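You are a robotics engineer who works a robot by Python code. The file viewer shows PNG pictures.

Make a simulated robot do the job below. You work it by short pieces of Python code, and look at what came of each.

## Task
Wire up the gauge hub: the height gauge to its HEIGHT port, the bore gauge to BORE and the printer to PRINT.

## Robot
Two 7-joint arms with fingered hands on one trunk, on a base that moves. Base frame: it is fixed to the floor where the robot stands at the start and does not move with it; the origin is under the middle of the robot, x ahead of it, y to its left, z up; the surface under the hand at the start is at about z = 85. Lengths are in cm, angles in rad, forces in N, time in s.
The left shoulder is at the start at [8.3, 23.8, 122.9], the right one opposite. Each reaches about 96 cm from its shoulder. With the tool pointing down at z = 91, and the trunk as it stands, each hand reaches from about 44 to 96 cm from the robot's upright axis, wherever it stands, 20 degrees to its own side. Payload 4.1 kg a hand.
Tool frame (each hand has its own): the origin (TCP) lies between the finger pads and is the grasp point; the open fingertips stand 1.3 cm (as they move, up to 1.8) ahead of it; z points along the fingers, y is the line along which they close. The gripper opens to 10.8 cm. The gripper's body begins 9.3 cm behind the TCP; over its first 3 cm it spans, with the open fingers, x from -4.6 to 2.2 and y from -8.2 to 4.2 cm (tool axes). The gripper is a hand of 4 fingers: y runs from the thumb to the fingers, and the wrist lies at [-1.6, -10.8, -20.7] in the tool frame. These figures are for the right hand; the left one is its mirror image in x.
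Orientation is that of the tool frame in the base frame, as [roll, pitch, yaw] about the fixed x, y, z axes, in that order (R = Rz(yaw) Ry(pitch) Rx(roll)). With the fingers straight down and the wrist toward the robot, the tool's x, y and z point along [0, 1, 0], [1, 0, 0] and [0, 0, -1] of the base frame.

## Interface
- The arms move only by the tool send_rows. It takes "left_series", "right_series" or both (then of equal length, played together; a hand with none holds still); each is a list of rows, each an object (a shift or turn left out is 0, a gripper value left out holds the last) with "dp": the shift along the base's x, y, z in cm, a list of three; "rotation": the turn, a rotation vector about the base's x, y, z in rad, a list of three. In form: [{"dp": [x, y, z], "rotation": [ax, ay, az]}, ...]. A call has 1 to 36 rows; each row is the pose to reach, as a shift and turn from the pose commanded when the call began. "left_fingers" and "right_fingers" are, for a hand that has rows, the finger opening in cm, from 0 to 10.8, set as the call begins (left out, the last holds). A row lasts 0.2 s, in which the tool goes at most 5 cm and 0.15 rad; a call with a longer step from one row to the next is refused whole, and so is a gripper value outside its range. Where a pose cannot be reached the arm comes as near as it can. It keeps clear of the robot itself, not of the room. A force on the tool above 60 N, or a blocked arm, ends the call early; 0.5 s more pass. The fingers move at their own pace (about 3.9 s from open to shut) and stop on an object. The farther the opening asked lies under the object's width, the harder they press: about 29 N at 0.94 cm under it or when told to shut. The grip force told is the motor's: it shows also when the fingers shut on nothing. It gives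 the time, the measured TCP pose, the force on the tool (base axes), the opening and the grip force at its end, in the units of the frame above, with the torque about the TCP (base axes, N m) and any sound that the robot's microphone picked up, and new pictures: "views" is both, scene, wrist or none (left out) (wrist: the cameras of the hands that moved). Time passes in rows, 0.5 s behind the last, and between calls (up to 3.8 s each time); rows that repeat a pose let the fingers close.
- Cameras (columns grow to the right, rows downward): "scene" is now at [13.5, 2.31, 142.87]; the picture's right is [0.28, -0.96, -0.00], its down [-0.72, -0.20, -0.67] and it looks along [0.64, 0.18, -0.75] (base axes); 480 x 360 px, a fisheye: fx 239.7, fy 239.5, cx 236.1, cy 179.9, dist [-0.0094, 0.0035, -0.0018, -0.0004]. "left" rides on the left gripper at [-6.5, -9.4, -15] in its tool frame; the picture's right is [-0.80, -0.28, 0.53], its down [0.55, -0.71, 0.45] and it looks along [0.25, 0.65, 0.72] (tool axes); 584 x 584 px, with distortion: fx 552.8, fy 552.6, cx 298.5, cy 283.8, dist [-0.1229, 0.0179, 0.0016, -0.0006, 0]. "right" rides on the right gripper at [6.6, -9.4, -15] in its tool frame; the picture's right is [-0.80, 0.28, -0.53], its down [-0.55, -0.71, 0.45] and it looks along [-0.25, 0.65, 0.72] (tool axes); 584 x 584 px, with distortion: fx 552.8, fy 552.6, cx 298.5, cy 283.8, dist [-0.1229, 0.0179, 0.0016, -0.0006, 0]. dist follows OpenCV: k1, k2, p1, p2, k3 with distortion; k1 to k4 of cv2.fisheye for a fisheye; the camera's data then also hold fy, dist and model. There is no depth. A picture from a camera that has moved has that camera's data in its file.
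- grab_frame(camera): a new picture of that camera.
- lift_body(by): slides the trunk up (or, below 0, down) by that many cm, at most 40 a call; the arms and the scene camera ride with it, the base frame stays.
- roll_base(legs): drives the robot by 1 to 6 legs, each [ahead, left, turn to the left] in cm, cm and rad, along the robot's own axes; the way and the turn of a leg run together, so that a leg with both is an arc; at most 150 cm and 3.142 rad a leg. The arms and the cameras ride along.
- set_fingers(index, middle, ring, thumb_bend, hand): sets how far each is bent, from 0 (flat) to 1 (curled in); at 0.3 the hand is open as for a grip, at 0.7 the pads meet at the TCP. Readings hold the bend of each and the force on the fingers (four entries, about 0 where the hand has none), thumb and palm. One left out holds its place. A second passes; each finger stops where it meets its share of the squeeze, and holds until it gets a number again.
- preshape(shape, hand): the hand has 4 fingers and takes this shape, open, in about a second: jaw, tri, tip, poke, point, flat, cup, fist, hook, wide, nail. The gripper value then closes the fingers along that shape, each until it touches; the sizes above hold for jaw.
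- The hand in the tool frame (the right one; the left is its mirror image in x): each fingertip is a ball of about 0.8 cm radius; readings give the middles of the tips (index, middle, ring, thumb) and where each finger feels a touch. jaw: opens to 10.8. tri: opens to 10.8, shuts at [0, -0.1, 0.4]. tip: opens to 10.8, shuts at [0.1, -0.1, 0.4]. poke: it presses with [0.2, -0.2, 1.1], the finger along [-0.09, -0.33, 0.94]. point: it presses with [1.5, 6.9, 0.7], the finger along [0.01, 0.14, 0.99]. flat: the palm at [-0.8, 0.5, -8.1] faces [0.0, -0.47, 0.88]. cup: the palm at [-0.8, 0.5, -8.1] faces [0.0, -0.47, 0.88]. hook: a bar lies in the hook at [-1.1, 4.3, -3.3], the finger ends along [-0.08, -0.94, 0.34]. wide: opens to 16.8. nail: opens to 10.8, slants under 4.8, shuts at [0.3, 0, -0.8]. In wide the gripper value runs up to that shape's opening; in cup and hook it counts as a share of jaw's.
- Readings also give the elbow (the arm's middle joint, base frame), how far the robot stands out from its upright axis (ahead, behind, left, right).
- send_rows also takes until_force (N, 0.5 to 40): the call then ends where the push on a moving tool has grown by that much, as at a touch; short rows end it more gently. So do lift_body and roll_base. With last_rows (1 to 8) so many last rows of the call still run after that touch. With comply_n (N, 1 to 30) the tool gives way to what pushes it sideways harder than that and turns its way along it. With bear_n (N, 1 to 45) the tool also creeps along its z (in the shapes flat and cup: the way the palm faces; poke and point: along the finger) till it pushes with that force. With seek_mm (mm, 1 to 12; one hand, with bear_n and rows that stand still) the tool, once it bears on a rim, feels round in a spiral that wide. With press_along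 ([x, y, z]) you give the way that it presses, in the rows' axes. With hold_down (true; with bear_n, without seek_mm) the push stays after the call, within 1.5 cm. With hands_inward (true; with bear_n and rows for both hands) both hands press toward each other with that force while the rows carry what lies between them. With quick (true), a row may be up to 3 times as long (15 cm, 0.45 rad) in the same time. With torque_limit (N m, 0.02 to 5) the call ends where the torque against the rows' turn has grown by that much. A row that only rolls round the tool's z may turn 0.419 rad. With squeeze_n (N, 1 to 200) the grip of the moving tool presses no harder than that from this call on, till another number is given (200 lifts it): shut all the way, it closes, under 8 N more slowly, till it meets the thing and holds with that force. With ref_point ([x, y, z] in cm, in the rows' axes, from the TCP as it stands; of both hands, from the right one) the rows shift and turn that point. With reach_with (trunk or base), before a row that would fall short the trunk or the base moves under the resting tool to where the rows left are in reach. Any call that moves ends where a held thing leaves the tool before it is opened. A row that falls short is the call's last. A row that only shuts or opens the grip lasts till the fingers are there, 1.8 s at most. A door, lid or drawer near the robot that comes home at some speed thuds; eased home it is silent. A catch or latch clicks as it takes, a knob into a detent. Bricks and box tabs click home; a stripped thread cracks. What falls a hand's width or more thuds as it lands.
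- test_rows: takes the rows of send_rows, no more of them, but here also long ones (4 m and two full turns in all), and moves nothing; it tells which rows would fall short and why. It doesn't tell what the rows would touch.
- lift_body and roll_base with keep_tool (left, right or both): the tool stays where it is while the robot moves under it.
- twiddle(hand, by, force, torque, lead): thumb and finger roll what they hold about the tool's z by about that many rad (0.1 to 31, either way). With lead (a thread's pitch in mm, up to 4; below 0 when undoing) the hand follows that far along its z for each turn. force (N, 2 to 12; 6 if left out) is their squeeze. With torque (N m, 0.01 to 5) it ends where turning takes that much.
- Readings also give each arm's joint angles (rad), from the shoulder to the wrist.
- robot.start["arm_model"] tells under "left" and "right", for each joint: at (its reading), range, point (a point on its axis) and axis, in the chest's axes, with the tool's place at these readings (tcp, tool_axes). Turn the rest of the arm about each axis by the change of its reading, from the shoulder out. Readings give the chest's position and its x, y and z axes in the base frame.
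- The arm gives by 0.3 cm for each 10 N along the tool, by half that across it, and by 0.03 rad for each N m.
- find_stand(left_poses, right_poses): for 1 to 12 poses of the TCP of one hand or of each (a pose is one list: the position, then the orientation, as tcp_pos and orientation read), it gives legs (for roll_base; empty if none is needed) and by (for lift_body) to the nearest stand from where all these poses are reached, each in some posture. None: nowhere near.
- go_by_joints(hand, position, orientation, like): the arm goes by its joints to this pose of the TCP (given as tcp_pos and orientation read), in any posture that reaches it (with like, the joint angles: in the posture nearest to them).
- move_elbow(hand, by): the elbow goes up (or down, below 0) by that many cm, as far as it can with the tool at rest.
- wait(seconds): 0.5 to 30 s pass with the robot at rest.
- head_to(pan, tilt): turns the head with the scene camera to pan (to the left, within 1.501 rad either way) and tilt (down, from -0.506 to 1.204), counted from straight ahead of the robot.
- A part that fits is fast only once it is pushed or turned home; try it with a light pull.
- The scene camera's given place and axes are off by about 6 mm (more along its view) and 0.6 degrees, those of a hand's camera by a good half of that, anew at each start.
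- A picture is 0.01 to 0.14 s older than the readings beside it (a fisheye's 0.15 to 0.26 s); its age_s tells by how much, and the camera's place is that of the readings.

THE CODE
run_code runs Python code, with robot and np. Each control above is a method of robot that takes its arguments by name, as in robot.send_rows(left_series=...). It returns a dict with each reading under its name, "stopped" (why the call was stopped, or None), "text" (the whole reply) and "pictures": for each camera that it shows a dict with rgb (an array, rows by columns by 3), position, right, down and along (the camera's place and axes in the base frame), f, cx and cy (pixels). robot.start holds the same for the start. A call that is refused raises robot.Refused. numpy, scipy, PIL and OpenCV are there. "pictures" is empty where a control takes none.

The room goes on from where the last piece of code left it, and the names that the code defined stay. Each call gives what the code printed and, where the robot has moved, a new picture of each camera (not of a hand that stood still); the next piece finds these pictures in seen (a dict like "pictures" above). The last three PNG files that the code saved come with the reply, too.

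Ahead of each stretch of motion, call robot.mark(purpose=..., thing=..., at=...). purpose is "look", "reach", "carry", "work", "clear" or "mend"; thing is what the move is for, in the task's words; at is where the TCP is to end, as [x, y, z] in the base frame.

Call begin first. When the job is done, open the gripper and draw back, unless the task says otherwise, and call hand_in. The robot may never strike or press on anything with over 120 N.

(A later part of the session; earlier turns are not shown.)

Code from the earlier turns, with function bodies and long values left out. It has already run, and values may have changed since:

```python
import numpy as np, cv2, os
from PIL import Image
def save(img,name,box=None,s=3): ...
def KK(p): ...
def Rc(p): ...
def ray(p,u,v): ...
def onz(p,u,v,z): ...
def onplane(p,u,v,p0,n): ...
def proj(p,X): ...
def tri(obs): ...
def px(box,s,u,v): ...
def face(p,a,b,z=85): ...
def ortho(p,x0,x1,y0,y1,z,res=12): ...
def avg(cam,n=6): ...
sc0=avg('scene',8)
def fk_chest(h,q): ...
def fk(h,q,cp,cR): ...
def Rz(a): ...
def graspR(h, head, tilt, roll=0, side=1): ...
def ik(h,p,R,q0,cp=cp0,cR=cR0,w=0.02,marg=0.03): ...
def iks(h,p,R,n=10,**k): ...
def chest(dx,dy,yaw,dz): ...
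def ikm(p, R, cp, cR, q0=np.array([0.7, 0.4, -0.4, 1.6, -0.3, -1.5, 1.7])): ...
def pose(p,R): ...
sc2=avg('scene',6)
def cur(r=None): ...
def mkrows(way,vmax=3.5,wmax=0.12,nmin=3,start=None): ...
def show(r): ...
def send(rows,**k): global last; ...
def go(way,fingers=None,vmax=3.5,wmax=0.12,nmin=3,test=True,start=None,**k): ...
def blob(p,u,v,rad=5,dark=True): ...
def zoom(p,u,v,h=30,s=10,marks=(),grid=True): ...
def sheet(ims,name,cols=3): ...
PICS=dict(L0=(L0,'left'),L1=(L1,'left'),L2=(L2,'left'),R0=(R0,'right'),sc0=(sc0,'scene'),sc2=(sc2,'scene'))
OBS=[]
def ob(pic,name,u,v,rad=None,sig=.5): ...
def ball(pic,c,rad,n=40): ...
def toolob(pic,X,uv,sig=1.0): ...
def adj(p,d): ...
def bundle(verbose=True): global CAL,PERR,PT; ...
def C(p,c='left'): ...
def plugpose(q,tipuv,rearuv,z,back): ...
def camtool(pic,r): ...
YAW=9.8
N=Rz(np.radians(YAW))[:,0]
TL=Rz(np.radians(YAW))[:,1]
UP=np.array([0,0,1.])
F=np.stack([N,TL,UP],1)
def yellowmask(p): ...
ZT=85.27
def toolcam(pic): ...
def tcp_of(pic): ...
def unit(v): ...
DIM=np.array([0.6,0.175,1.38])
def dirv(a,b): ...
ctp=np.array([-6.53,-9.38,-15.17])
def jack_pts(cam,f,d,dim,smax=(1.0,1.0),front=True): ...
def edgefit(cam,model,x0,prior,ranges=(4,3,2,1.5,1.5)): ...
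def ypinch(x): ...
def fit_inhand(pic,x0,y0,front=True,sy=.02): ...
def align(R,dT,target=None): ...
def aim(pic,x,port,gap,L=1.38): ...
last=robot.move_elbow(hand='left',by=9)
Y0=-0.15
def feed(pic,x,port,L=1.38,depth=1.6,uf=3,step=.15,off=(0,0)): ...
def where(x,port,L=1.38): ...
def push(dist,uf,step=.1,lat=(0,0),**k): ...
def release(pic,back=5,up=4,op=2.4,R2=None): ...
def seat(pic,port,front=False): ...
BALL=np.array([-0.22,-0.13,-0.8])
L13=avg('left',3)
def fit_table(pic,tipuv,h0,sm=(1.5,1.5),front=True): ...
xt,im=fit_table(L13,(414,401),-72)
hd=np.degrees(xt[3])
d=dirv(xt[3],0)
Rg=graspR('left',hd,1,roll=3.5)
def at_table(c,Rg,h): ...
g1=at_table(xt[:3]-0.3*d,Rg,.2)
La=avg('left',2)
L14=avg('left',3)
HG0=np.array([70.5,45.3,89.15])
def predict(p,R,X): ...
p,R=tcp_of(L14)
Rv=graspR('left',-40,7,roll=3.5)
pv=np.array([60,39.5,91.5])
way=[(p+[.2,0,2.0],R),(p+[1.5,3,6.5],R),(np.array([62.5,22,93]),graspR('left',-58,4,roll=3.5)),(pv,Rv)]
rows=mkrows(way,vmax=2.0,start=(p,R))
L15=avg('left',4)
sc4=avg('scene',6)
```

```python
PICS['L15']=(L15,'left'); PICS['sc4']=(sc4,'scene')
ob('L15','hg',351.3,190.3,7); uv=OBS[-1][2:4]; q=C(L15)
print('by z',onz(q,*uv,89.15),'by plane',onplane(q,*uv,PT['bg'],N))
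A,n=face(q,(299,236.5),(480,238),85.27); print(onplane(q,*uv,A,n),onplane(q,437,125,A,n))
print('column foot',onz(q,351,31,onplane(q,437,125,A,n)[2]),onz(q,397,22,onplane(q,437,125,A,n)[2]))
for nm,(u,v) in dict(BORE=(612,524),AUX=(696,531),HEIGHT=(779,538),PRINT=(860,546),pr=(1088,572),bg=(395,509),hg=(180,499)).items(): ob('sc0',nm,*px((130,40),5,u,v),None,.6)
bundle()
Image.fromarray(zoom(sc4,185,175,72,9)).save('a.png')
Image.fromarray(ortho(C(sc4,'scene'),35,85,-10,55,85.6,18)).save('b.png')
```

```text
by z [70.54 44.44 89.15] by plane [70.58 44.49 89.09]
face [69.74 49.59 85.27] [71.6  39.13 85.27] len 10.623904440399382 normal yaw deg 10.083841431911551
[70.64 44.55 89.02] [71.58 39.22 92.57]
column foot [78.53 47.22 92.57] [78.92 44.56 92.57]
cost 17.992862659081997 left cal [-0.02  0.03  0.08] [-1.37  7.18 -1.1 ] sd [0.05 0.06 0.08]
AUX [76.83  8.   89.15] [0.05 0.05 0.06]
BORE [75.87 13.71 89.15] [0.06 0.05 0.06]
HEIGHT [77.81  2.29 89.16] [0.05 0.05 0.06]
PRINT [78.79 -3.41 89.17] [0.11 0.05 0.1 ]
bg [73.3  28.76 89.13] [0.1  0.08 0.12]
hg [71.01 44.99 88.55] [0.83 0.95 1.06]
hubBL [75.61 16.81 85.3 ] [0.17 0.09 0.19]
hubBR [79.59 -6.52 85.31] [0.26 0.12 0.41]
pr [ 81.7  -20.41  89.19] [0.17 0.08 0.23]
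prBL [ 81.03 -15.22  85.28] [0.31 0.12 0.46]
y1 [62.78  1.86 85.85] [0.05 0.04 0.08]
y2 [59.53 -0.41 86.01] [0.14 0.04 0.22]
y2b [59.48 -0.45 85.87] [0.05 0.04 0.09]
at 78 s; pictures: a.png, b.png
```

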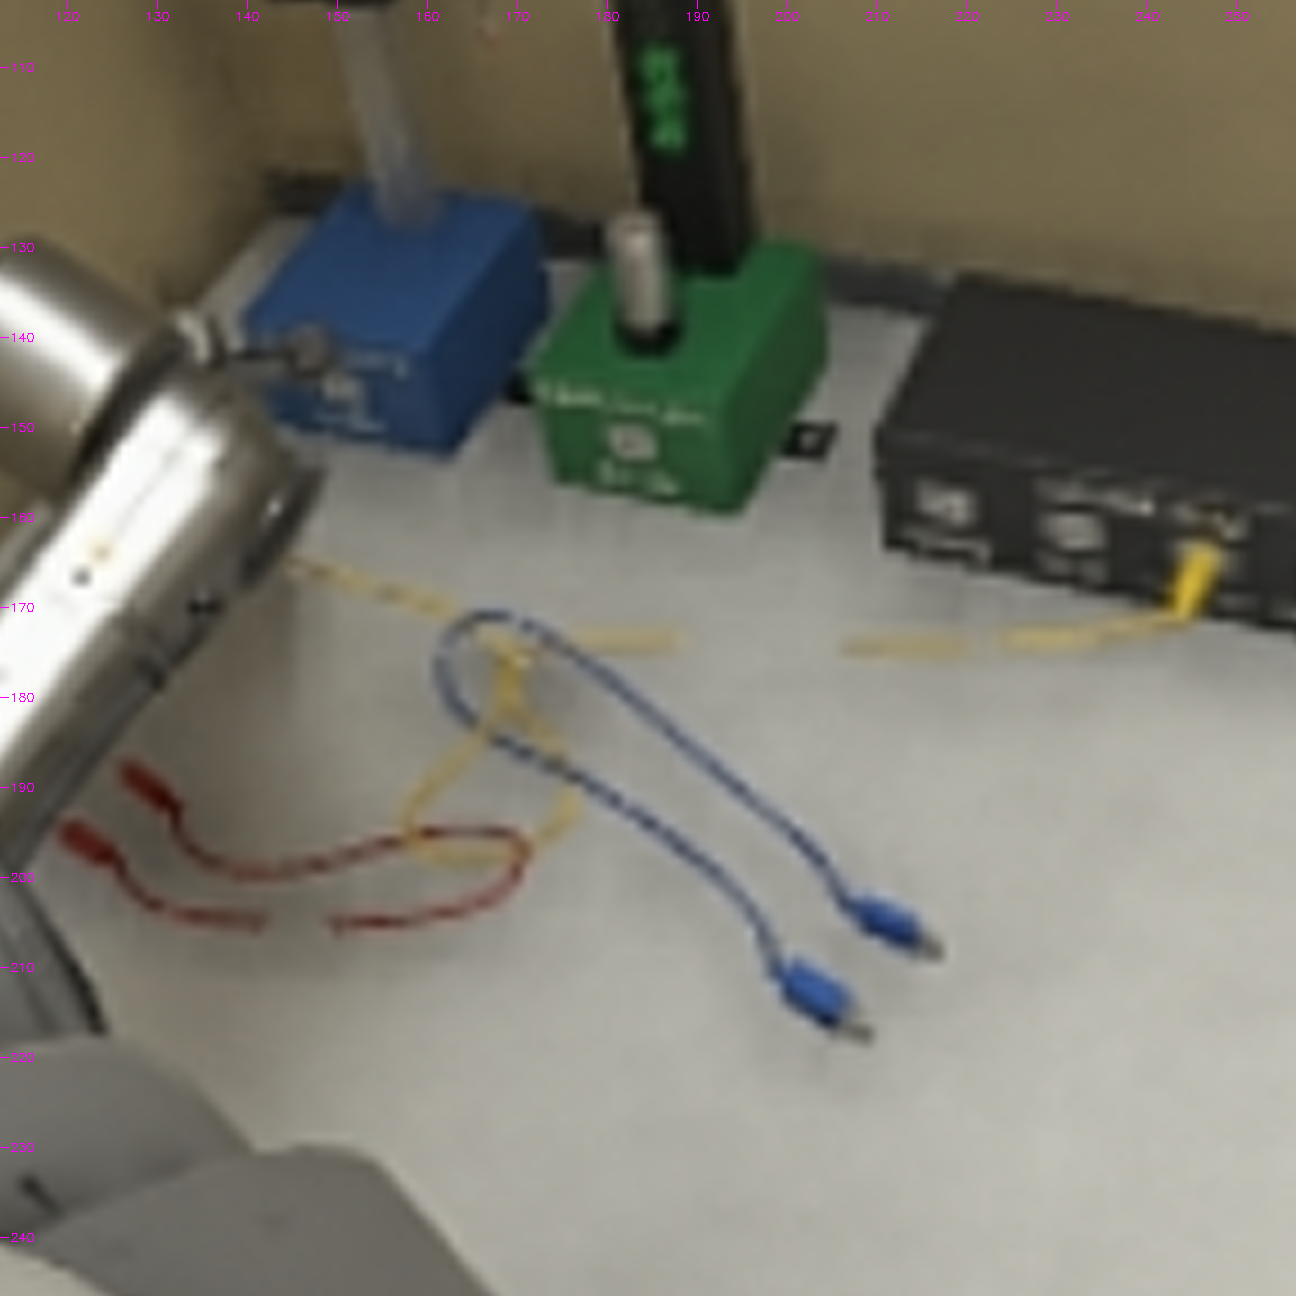

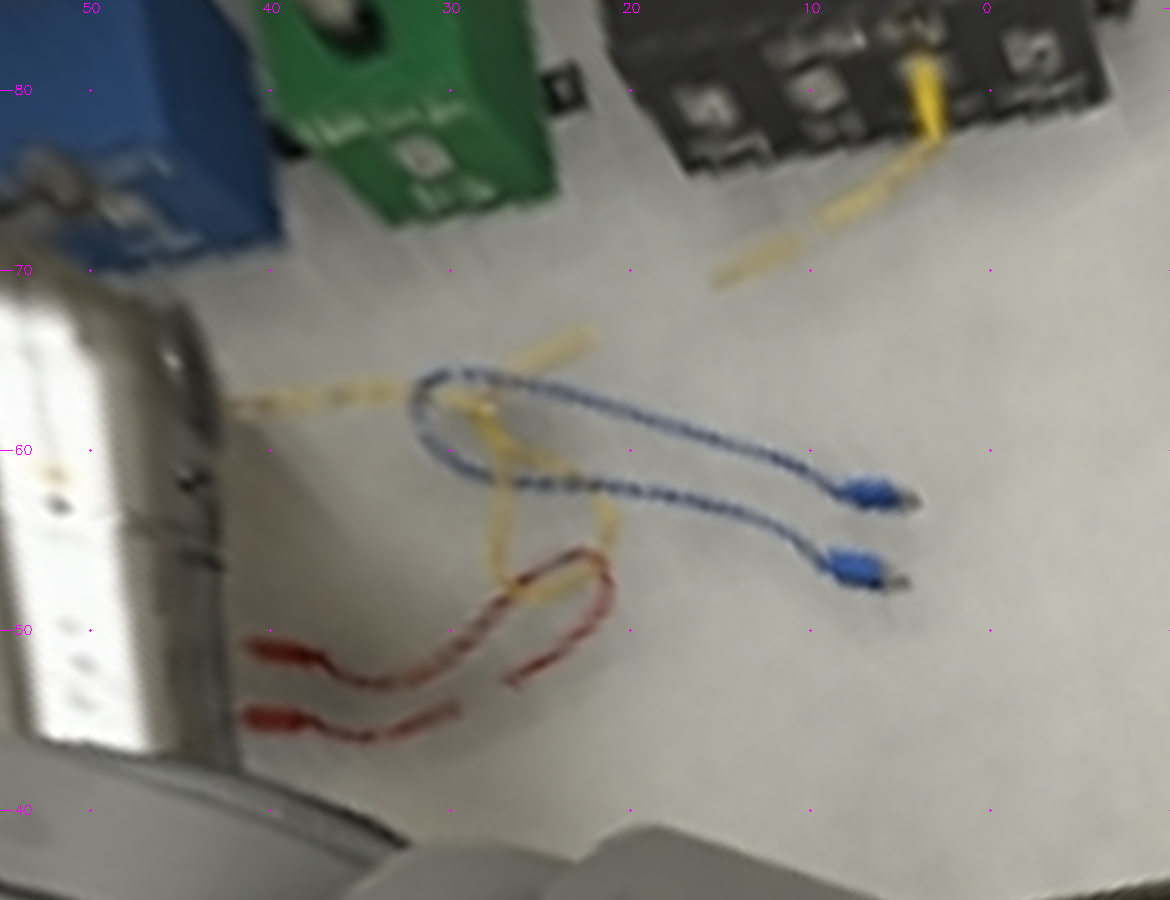

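```python
OBS[:]=[o for o in OBS if o[1]!='hg']
HG=np.array([70.56,44.47,89.12]); qs=C(sc4,'scene')
print(proj(qs,[HG,PT['bg'],PT['BORE'],PT['AUX']]))
for nm,uv,dep in (('slider front L',(139,90),6.3),('slider front R bottom',(155.5,103),6.3),('scriber',(164,101),9),('scriber tip',(166,106),9),('column at slider',(152,104),8.3)):
    print(nm,F.T@(onplane(qs,*uv,HG+dep*N,N)-HG))
def guess(pic,tipuv,y0=None):
    cam=toolcam(pic); y0=Y0 if y0 is None else y0
    return tipuv
def x_from(pic,tipuv,frontuv,ytip=-.25,yf=-.2):
    cam=toolcam(pic); t=onplane(cam,*tipuv,[0,ytip,0],[0,1,0]); f=onplane(cam,*frontuv,[0,yf,0],[0,1,0]); d=unit(t-f)
    return np.r_[f,np.arctan2(d[1],d[0]),np.arcsin(d[2]),.59,1.38]
x15,im=fit_inhand(L15,x_from(L15,(376.5,334),(341,357)),Y0)
xt,im2=fit_table(L14,(378.5,338),-72,(1,1)); p_,R_=tcp_of(L14); print('on table',R_.T@(xt[:3]-p_),R_.T@dirv(*xt[3:5]))
sheet([im,im2],'a.png',2)
g_=aim(L15,x15,HG,-1.4); print('camera at home',F.T@(g_[0]+g_[1]@ctp-HG),'wrist',F.T@(g_[0]+g_[1]@[1.6,-10.8,-20.7]-HG))
```

```text
[[150.59 145.64]
 [182.77 151.68]
 [217.68 158.61]
 [231.81 161.5 ]]
slider front L [ 6.3   3.48 23.99]
slider front R bottom [ 6.3  -3.35 18.29]
scriber [ 9.   -5.77 17.85]
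scriber tip [ 9.   -6.26 15.46]
column at slider [ 8.3   0.11 16.25]
front [-2.06 -0.18 -0.94] ang [-178.97   -2.02] [0.58, 1.375] rms 0.20 pinch [-0.2  -0.15 -0.87] tip [-3.44 -0.21 -0.99]
front [61.86  2.53 85.87] [-74.23   0.24] [0.589, 1.377] 0.18458687834843976
on table [-2.04 -0.2  -0.84] [-1.   -0.04  0.01]
tip now (n,l,z) from port [-9.29 -5.76  3.66] axis [-44.35   8.43]
camera at home [ 5.15 -8.99 14.14] wrist [ -2.75 -10.51  19.97]
at 78 s; pictures: a.png
```

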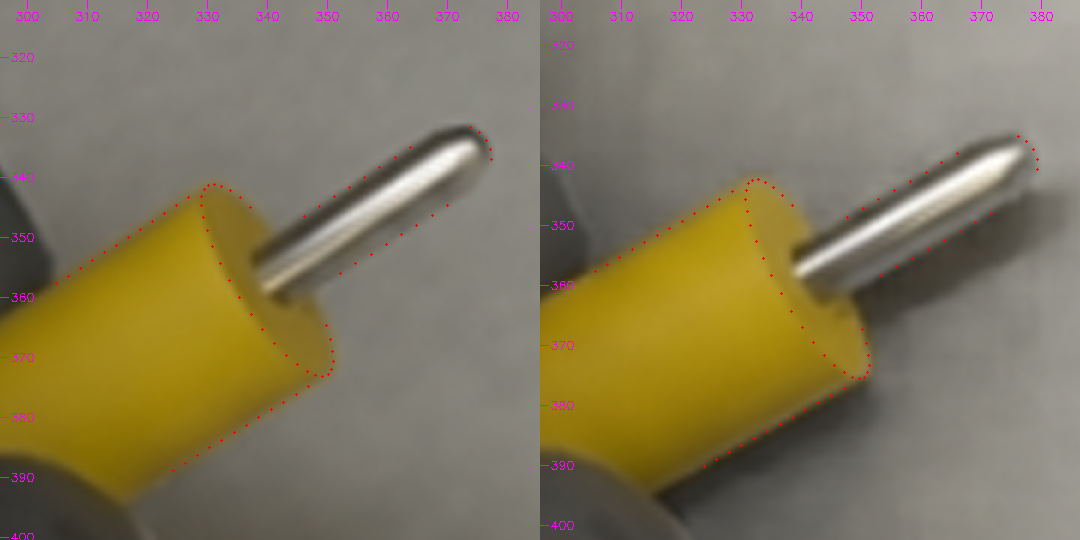

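```python
g_=aim(L15,x15,HG,1.5); st=tcp_of(L15)
r=go([(g_[0]-2.2*N+.3*UP-.4*TL,Rz(-.13)@g_[1]),g_],vmax=1.6,wmax=.1,start=st,fingers=0,squeeze_n=12)
L16=avg('left',4); x16,im=fit_inhand(L16,x15,Y0); aim(L16,x16,HG,1.5)
sheet([im,zoom(L16,295,385,45,6)],'a.png',2)
```

```text
tip now (n,l,z) from port [-9.29 -5.76  3.66] axis [-44.35   8.43]
13 rows
t 82.1 stopped: None
  tcp_pos [65.69, 43.7, 88.31];  orientation [-3.133, -0.028, -2.956];  contact_force [0.3, -0.3, 0.4];  moment [-0.03, -0.04, 0.02];  grip_width 0.48;  grasp_force 12.3;  finger forces [9.6, 0.1, 0.0, 0.0, 10.4, 0.0];  fingertips [[-0.29, 1.13, -0.69], [0.85, -0.2, -6.31], [2.69, -0.36, -7.17], [-0.19, -1.09, -0.92]];  joint angles [0.173, 0.712, 0.382, 1.11, -0.068, -1.583, 1.511];  elbow [36.01, 18.97, 107.18];
  + left_touch: [[-0.27, 0.59, -0.7], -, -, [-0.18, -0.54, -0.68]]
  + left joints allow a turn about the tool's z of: [2.443, -0.698]
front [-2.07 -0.17 -0.85] ang [-179.4     0.47] [0.574, 1.368] rms 0.17 pinch [-0.2  -0.15 -0.86] tip [-3.45 -0.18 -0.84]
tip now (n,l,z) from port [-1.48 -0.02 -0.15] axis [ 0.39 -2.09]
at 82 s; pictures: scene, left, a.png
```

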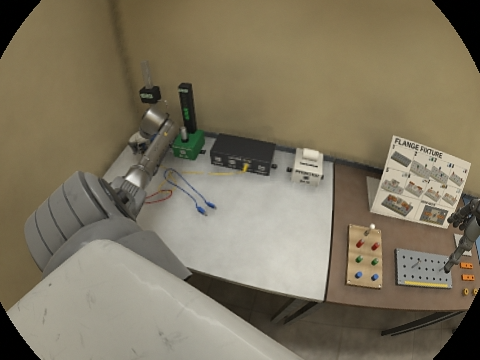

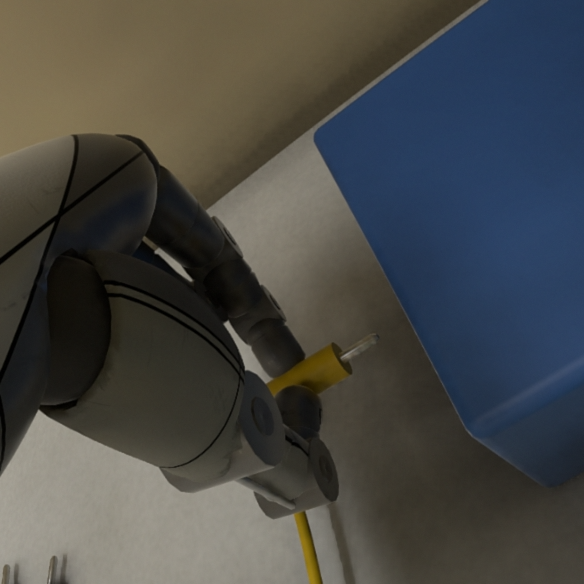

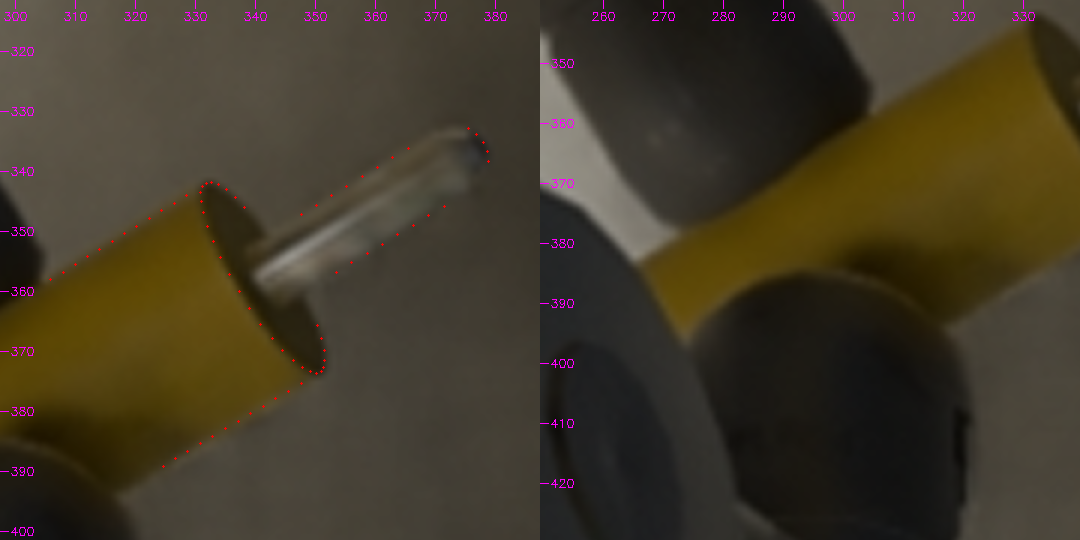

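```python
def depth(x,port,L=1.38):
    p,R=cur(); return F.T@(p+R@(x[:3]+L*dirv(*x[3:5]))-port)
def heard(): return [l for l in last['text'].split('\n') if l.startswith('heard')]
robot.mark(purpose='work',thing="the yellow plug into the height gauge's DATA port",at=(tcp_of(L16)[0]+2.9*N).tolist())
r=feed(L16,x16,HG,depth=1.0); dd=depth(x16,HG); print(dd)
if dd[0]>0.35:
    r=push(1.38-dd[0]+0.65,19,step=.14,left_fingers=0,squeeze_n=24); print(depth(x16,HG),heard())
La=where(x16,HG); sheet([zoom(L16,330,380,70,4),zoom(La,330,380,70,4)],'b.png',2)
```

```text
t 84.5 stopped: stopped in row 9 (left hand): the force on the tool changed by as much as was asked; the commanded pose now lies on the row's line, as far along as the tool got
  tcp_pos [67.34, 44.01, 88.27];  orientation [-3.133, 0.008, -2.956];  contact_force [-0.8, 0.0, 0.8];  moment [0.0, 0.0, -0.01];  grip_width 0.52;  grasp_force 12.1;  finger forces [9.7, 0.1, 0.0, 0.0, 10.3, 0.0];  fingertips [[-0.29, 1.13, -0.69], [0.85, -0.2, -6.31], [2.69, -0.36, -7.17], [-0.19, -1.09, -0.92]];  joint angles [0.206, 0.721, 0.374, 1.056, -0.072, -1.534, 1.531];  elbow [36.56, 18.56, 107.72];
  + left_touch: [[-0.35, 0.62, -0.59], -, -, [-0.18, -0.53, -0.71]]
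  + left joints allow a turn about the tool's z of: [2.269, -0.698]
  + stopped in row 9 (left hand): the force on the tool changed by as much as was asked; the commanded pose now lies on the row's line, as far along as the tool got
[ 0.19 -0.03  0.02]
tip (n,l,z) if rigid [0.02 0.05 0.06] force (n,l,z) [-0.79  0.14  0.8 ]
at 85 s; pictures: scene, left, b.png
```

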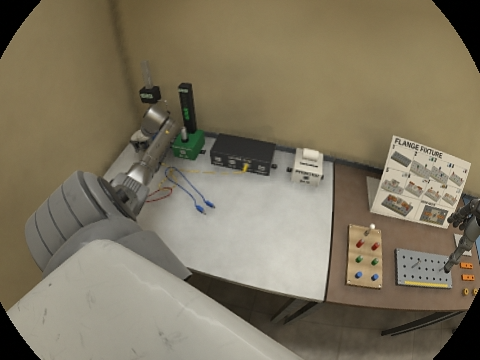

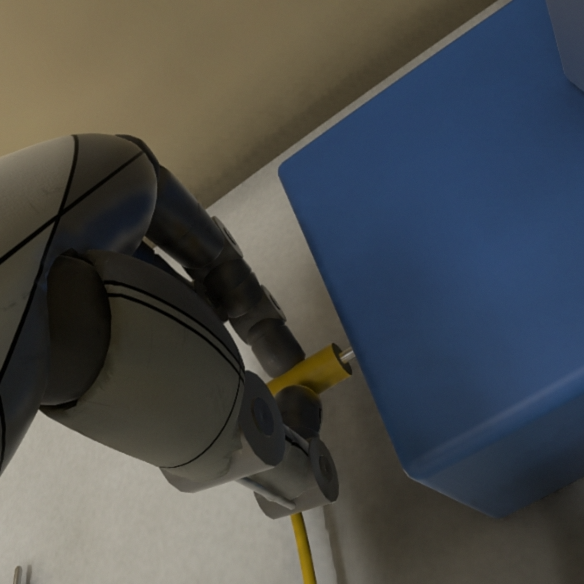

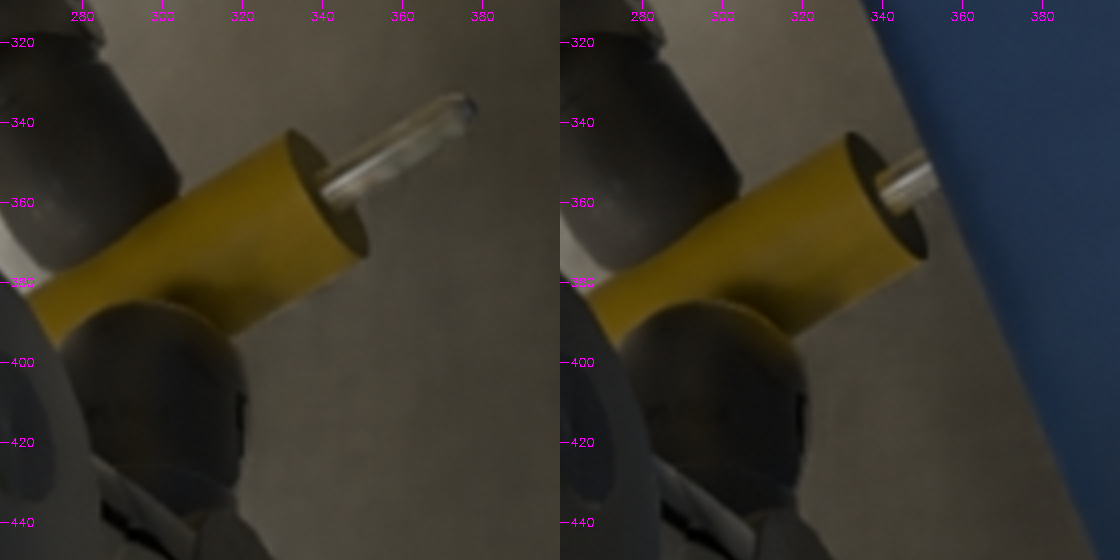

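```python
r=send([dict(dp=[0,0,0])]*10,left_fingers=0,squeeze_n=22,bear_n=16,seek_mm=3,press_along=N.tolist()); print(depth(x16,HG),heard())
Lb=where(x16,HG); sheet([zoom(La,330,380,70,4),zoom(Lb,330,380,70,4)],'b.png',2)
```

```text
t 101.7 stopped: stopped in row 10 (left hand): it sank and bears again, or is held from two sides; the commanded pose is now the measured one
  tcp_pos [70.0, 44.57, 88.77];  orientation [3.142, 0.109, -2.954];  contact_force [-3.5, 0.7, 1.3];  moment [-0.01, -0.02, 0.0];  grip_width 0.23;  grasp_force 22.0;  finger forces [21.3, 0.0, 0.1, 0.1, 23.0, 0.0];  fingertips [[-0.24, 1.1, -0.56], [0.85, -0.2, -6.31], [2.69, -0.36, -7.17], [-0.21, -0.96, -0.86]];  joint angles [0.23, 0.717, 0.384, 1.026, -0.098, -1.443, 1.581];  elbow [37.51, 18.23, 108.2];
  + left_mean force: [-6.42, -1.85, 0.51]
  + left_touch: [[0.08, 0.76, -0.14], -, -, [0.25, -0.5, -0.26]]
  + right_mean force: [-0.04, -0.02, 0.07]
  + left joints allow a turn about the tool's z of: [2.269, -0.698]
  + the left tool went since the first touch: [2.54, 0.48, 0.41]
  + stopped in row 10 (left hand): it sank and bears again, or is held from two sides; the commanded pose is now the measured one
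[2.8  0.07 0.86] []
tip (n,l,z) if rigid [2.69 0.09 0.79] force (n,l,z) [-6.64 -0.73  0.51]
at 102 s; pictures: scene, left, b.png
```

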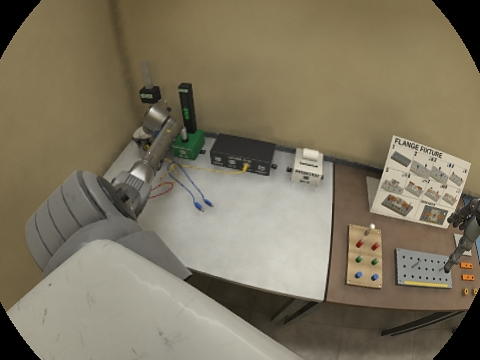

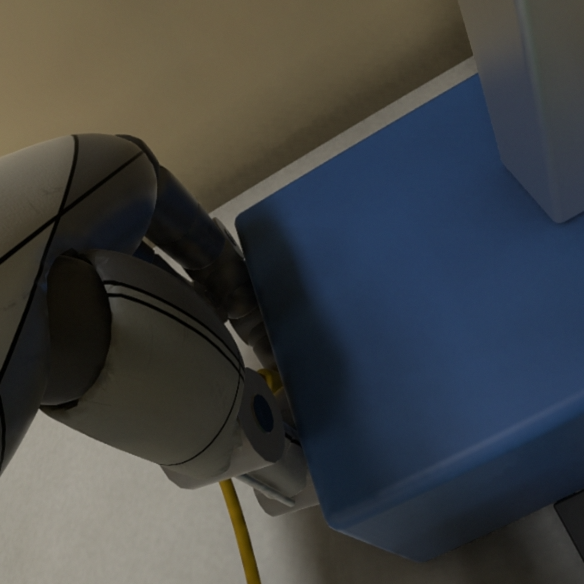

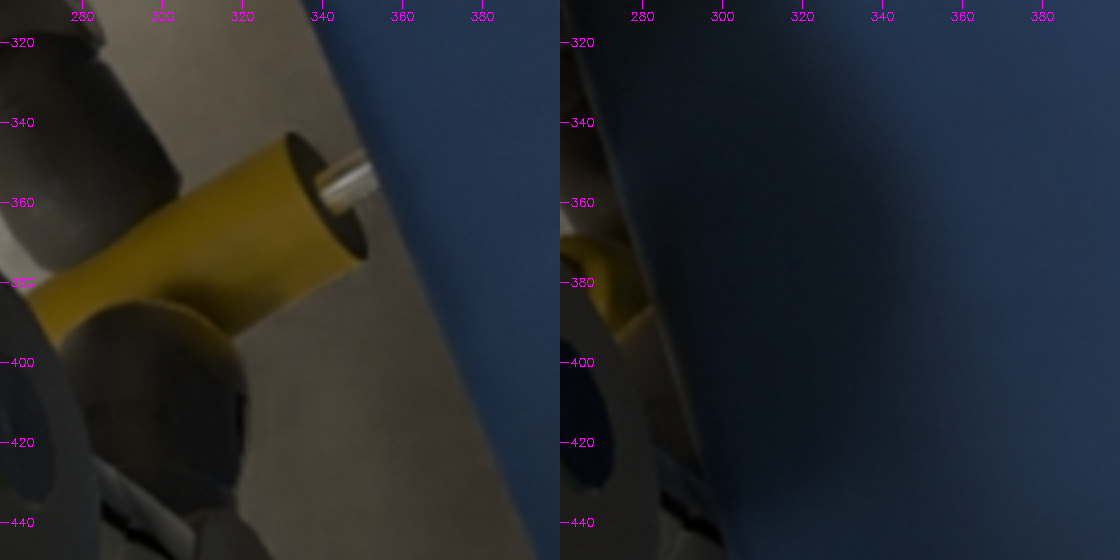

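```python
p,R=tcp_of(Lb)
robot.mark(purpose='mend',thing="the yellow plug at the height gauge",at=(p-5*N+UP).tolist())
r=go([(p-5.5*N+1.0*UP,graspR('left',YAW,25,roll=0))],vmax=1.2,wmax=.07,start=(p,R),fingers=0,squeeze_n=12)
L17=avg('left',4); save(L17['rgb'],'a.png',None,2)
```

```text
8 rows
t 103.0 stopped: stopped in row 3 (left hand): the held thing left the tool; the commanded pose is now the measured one
  tcp_pos [68.41, 44.15, 89.18];  orientation [-3.138, 0.209, -2.963];  contact_force [-0.3, -0.5, -0.3];  moment [-0.04, 0.01, -0.01];  grip_width 0.02;  grasp_force 10.2;  finger forces [0.0, 0.1, 0.1, 0.0, 0.0, 0.0];  fingertips [[-0.35, 0.53, -0.73], [0.85, -0.2, -6.31], [2.69, -0.36, -7.17], [-0.27, -0.52, -0.97]];  joint angles [0.129, 0.665, 0.445, 1.196, -0.11, -1.421, 1.613];  elbow [33.92, 18.24, 105.97];
  + left joints allow a turn about the tool's z of: [1.571, -1.047]
  + stopped in row 3 (left hand): the held thing left the tool; the commanded pose is now the measured one
at 103 s; pictures: scene, left, a.png
```

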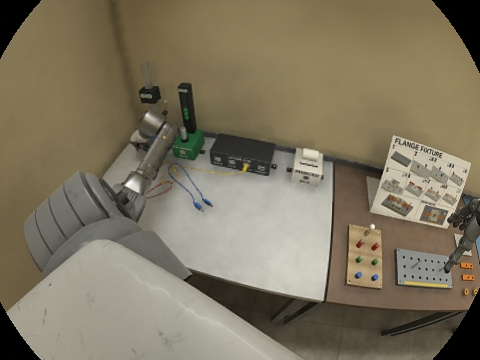

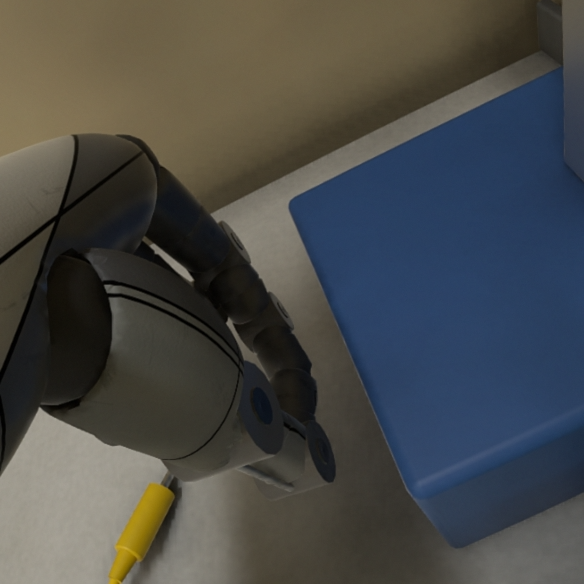

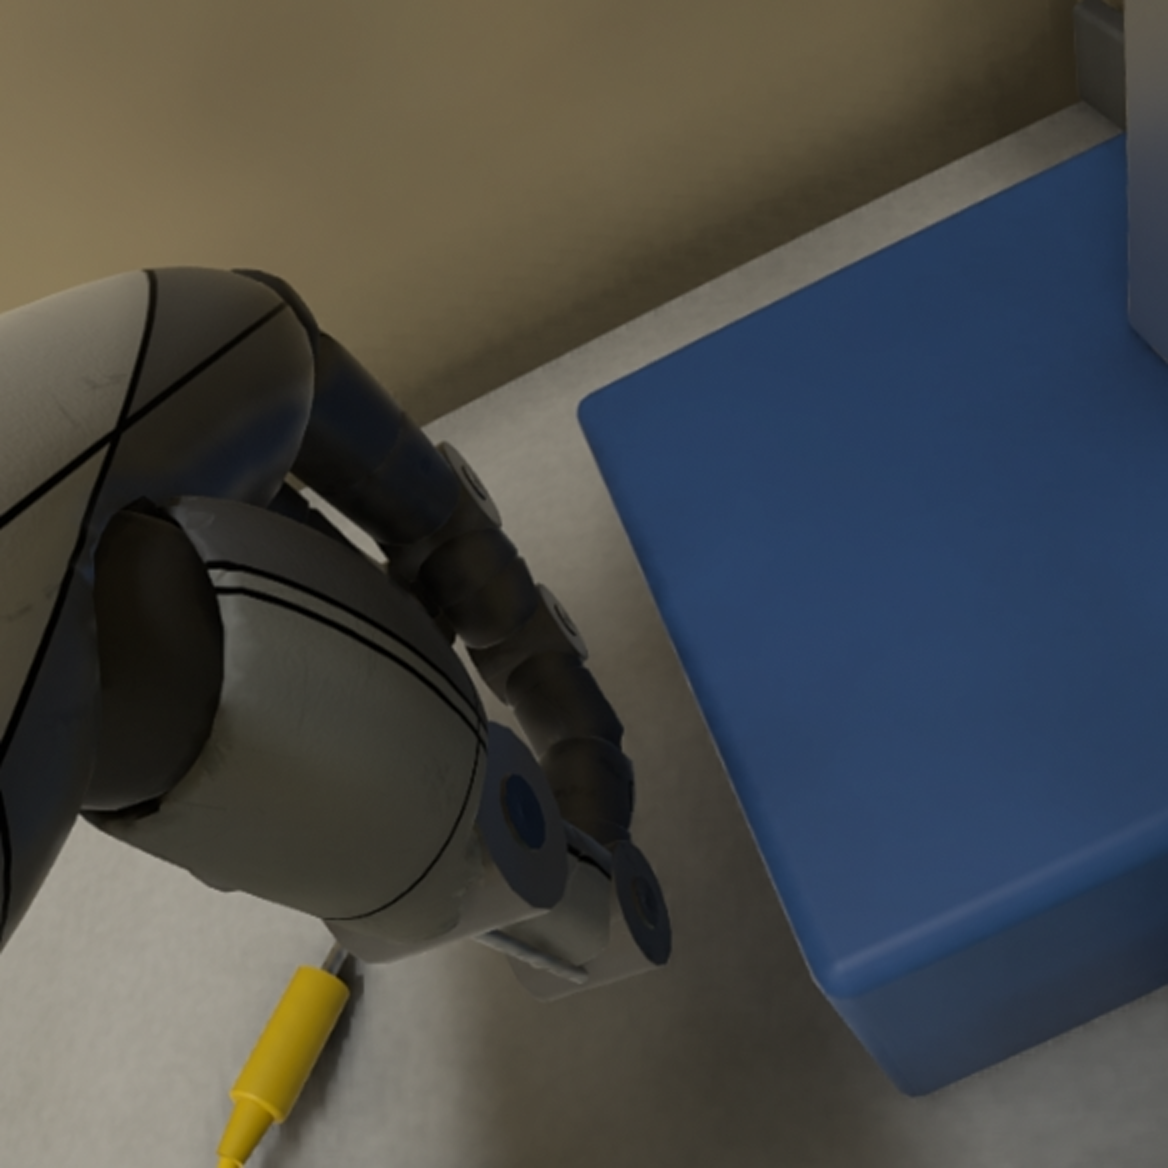

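```python
q=C(L17); f_=onz(q,162,490.5,ZT+.6); e_=onz(q,115.5,580,ZT+.6); d=unit(f_-e_); hd=np.degrees(np.arctan2(d[1],d[0])); print(f_,e_,hd)
TILT=28
Rg=graspR('left',hd,TILT,roll=3.5); c=f_-1.75*d; pre=c+3.0*UP-.8*d-Rg@BALL
st=tcp_of(L17); rows=mkrows([(st[0]-3*N+.8*UP-.6*TL,graspR('left',20,18,roll=1)),(pre,Rg)],vmax=1.6,wmax=.1,start=st); print(robot.test_rows(left_series=rows)['text'])
```

```text
[60.7  43.48 85.87] [58.59 40.31 85.87] 56.3893446130351
every row is in reach
left fingertips at the last pose, as now bent (base frame): [[59.1, 41.9, 88.8], [57.9, 38.2, 93.0], [57.0, 36.5, 92.9], [59.9, 41.2, 88.9]]
at 103 s; pictures: scene
```

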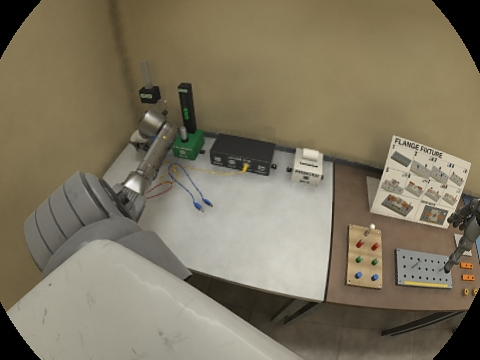

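```python
robot.mark(purpose='mend',thing="the fallen yellow plug",at=(c-Rg@BALL).tolist())
r=send(rows,left_fingers=2.0)
L18=avg('left',3); q=C(L18); uv=proj(q,[f_+1.38*d,f_]); print(uv)
Image.fromarray(zoom(L18,370,420,80,5,uv)).save('b.png')
```

```text
t 106.0 stopped: None
  tcp_pos [59.43, 41.68, 87.92];  orientation [3.073, 0.486, -2.187];  contact_force [0.7, -0.5, -0.3];  moment [-0.02, -0.01, -0.01];  grip_width 2.23;  grasp_force 0.0;  finger forces [0.0, 0.1, 0.1, 0.0, 0.1, 0.0];  fingertips [[-0.13, 1.87, -0.7], [0.89, -0.36, -5.09], [2.63, -0.76, -5.96], [0.03, -1.95, -0.92]];  joint angles [0.154, 0.442, 0.564, 1.244, -0.552, -1.726, 2.33];  elbow [32.96, 11.36, 101.48];
  + left joints allow a turn about the tool's z of: [6.283, -1.571]
[[398.47 401.68]
 [363.64 412.99]]
at 106 s; pictures: scene, left, b.png
```

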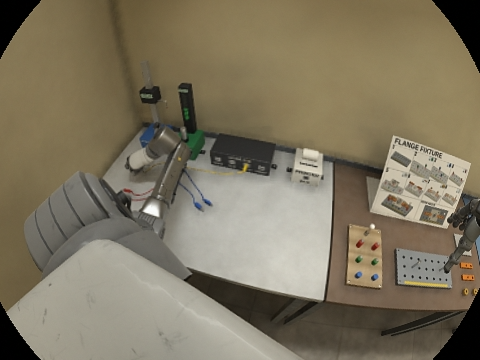

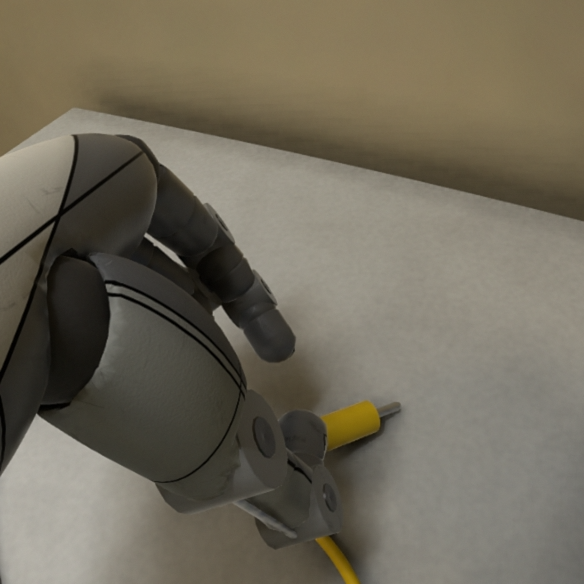

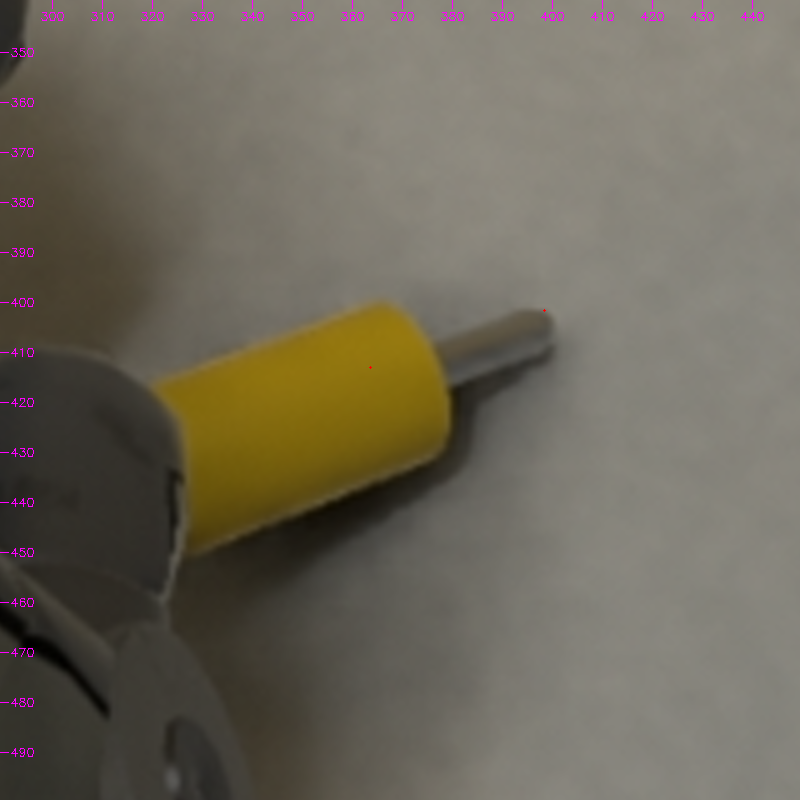

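```python
def fit_free(pic,tipuv,h0,p0=0,sm=(1.5,1.5),front=False,zf=None):
    zf=ZT+.6 if zf is None else zf
    cam=C(pic); d0=dirv(np.radians(h0),np.radians(p0)); f0=onz(cam,*tipuv,zf+1.36*d0[2])-1.36*d0
    x,mk,e=edgefit(cam,lambda x:jack_pts(cam,x[:3],dirv(*x[3:5]),[x[5],.175,x[6]],sm,front),np.r_[f0,np.radians(h0),np.radians(p0),.6,1.38],lambda x:np.r_[(x[2]-zf)/.005,x[4]/.5,(x[6]-1.38)/.03],ranges=(5,4,2.5,2,1.5,1.5))
    print('front',x[:3],np.degrees(x[3:5]),np.round(x[5:],3).tolist(),e); return x,zoom(pic,*np.mean(mk,0),45,6,mk)
xt,im=fit_free(L18,(400.5,405.5),60,-10)
cam=C(L17); mk=list(proj(cam,jack_pts(cam,xt[:3],dirv(*xt[3:5]),DIM,(2.8,2.8))[0]))
sheet([im,zoom(L17,148,515,54,5,mk)],'a.png',2)
Image.fromarray(ortho(C(L18),53,67,33,48,85.6,40)).save('b.png')
```

```text
front [60.95 43.51 85.87] [ 69.06 -15.63] [0.592, 1.382] 0.1622511539096985
at 106 s; pictures: a.png, b.png
```

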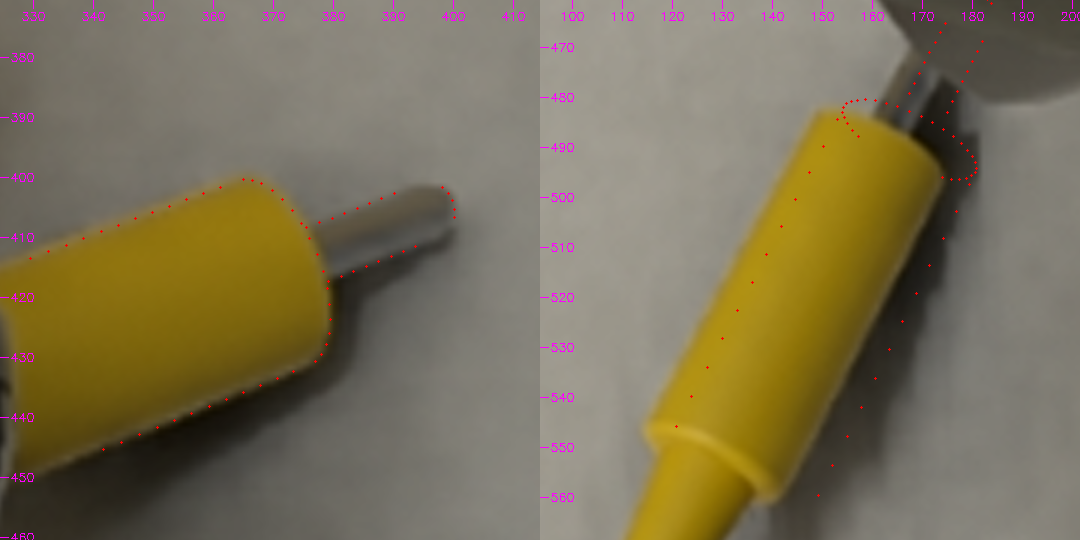

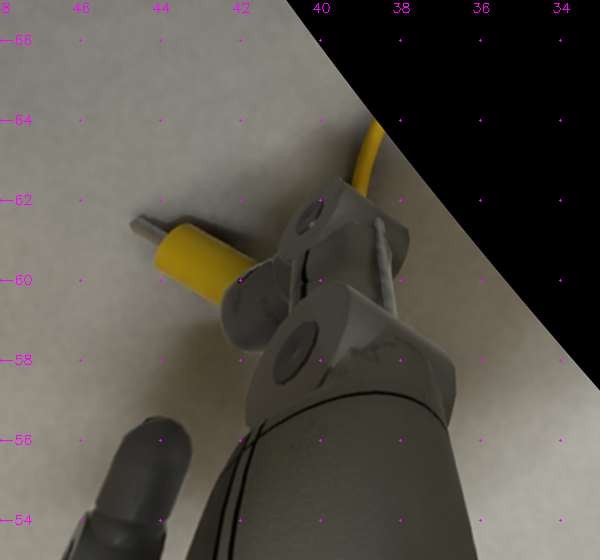

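```python
BALL=np.array([-0.22,-0.13,-0.84])
d3=dirv(*xt[3:5]); hd=np.degrees(xt[3])-1.5; Rg=graspR('left',hd,20,roll=3.5); g1=xt[:3]-1.75*d3-Rg@BALL
r=go([(g1+1.2*UP,Rg),(g1,Rg)],vmax=1.0,wmax=.07,nmin=5,start=tcp_of(L18))
La=avg('left',2); p,R=tcp_of(La); print('plug front in tool (expected)',R.T@(xt[:3]-p),R.T@d3)
dT=R.T@d3; xa,im=fit_free(La,proj(C(La),xt[:3]+1.38*d3)[0],np.degrees(xt[3]),np.degrees(xt[4]),(1,1))
xa2=np.r_[R.T@(xa[:3]-p),0,0,.59,1.38]; dT=R.T@dirv(*xa[3:5]); xa2[3:5]=np.arctan2(dT[1],dT[0]),np.arcsin(dT[2])
s=(BALL-xa2[:3])@dT; print('axis minus ball',xa2[:3]+s*dT-BALL,s,np.degrees(xa2[3:5]))
sheet([im],'a.png',1)
```

```text
8 rows
t 107.9 stopped: None
  tcp_pos [60.31, 41.92, 85.35];  orientation [3.077, 0.348, -1.991];  contact_force [0.0, -0.2, -0.9];  moment [0.02, -0.01, -0.01];  grip_width 2.23;  grasp_force 0.0;  finger forces [0.0, 0.1, 0.1, 0.0, 0.2, 0.0];  fingertips [[-0.13, 1.87, -0.7], [0.89, -0.36, -5.09], [2.63, -0.76, -5.96], [0.03, -1.95, -0.92]];  joint angles [0.316, 0.518, 0.618, 0.932, -0.499, -1.782, 2.41];  elbow [39.07, 11.78, 105.11];
  + left joints allow a turn about the tool's z of: [6.283, -0.873]
plug front in tool (expected) [-1.83 -0.14  0.18] [-0.81  0.02  0.58]
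front [60.94 43.35 85.87] [ 70.76 -19.83] [0.603, 1.38] 0.2062834347209882
axis minus ball [-0.13 -0.13 -0.15] -1.7386902874279746 [177.11  39.88]
at 108 s; pictures: scene, left, a.png
```

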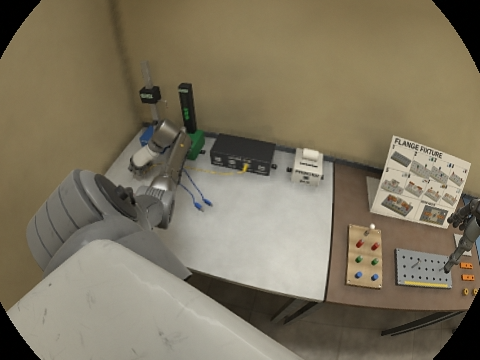

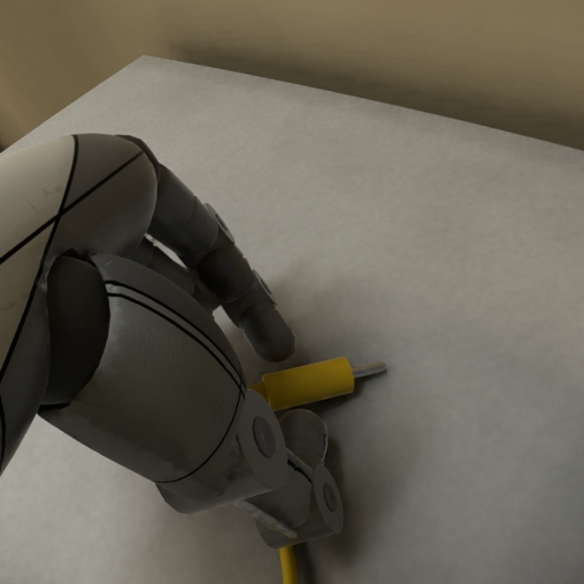

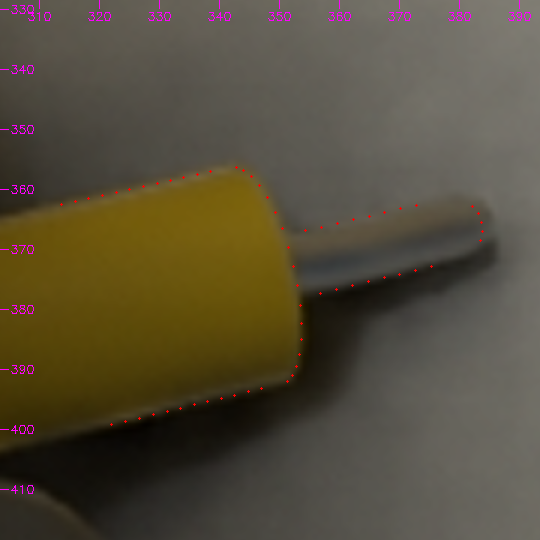

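```python
r=send([dict(dp=[0,0,0.12])]*6,left_fingers=0,squeeze_n=6)
La=avg('left',3); xa3,im=fit_inhand(La,xa2,Y0,front=False)
sheet([im],'a.png',1)
```

```text
t 109.6 stopped: None
  tcp_pos [60.2, 41.93, 85.32];  orientation [3.077, 0.348, -1.991];  contact_force [-0.2, 0.0, 0.0];  moment [0.02, -0.04, 0.01];  grip_width 0.79;  grasp_force 5.9;  finger forces [4.8, 0.0, 0.1, 0.0, 4.7, 0.0];  fingertips [[-0.25, 1.22, -0.8], [0.91, -0.41, -5.93], [2.74, -0.74, -6.72], [-0.25, -1.22, -0.9]];  joint angles [0.316, 0.518, 0.618, 0.932, -0.499, -1.782, 2.41];  elbow [38.96, 11.52, 105.0];
  + left_mean force: [-0.09, 0.1, -0.19]
  + left_touch: [[-0.1, 0.61, -0.68], -, -, [-0.16, -0.52, -0.78]]
  + right_mean force: [-0.33, 0.12, 0.12]
  + left joints allow a turn about the tool's z of: [6.283, -0.873]
front [-1.7  -0.15  0.13] ang [180.18  38.04] [0.601, 1.416] rms 0.20 pinch [-0.2  -0.15 -1.05] tip [-2.79 -0.16  0.98]
at 110 s; pictures: scene, left, a.png
```

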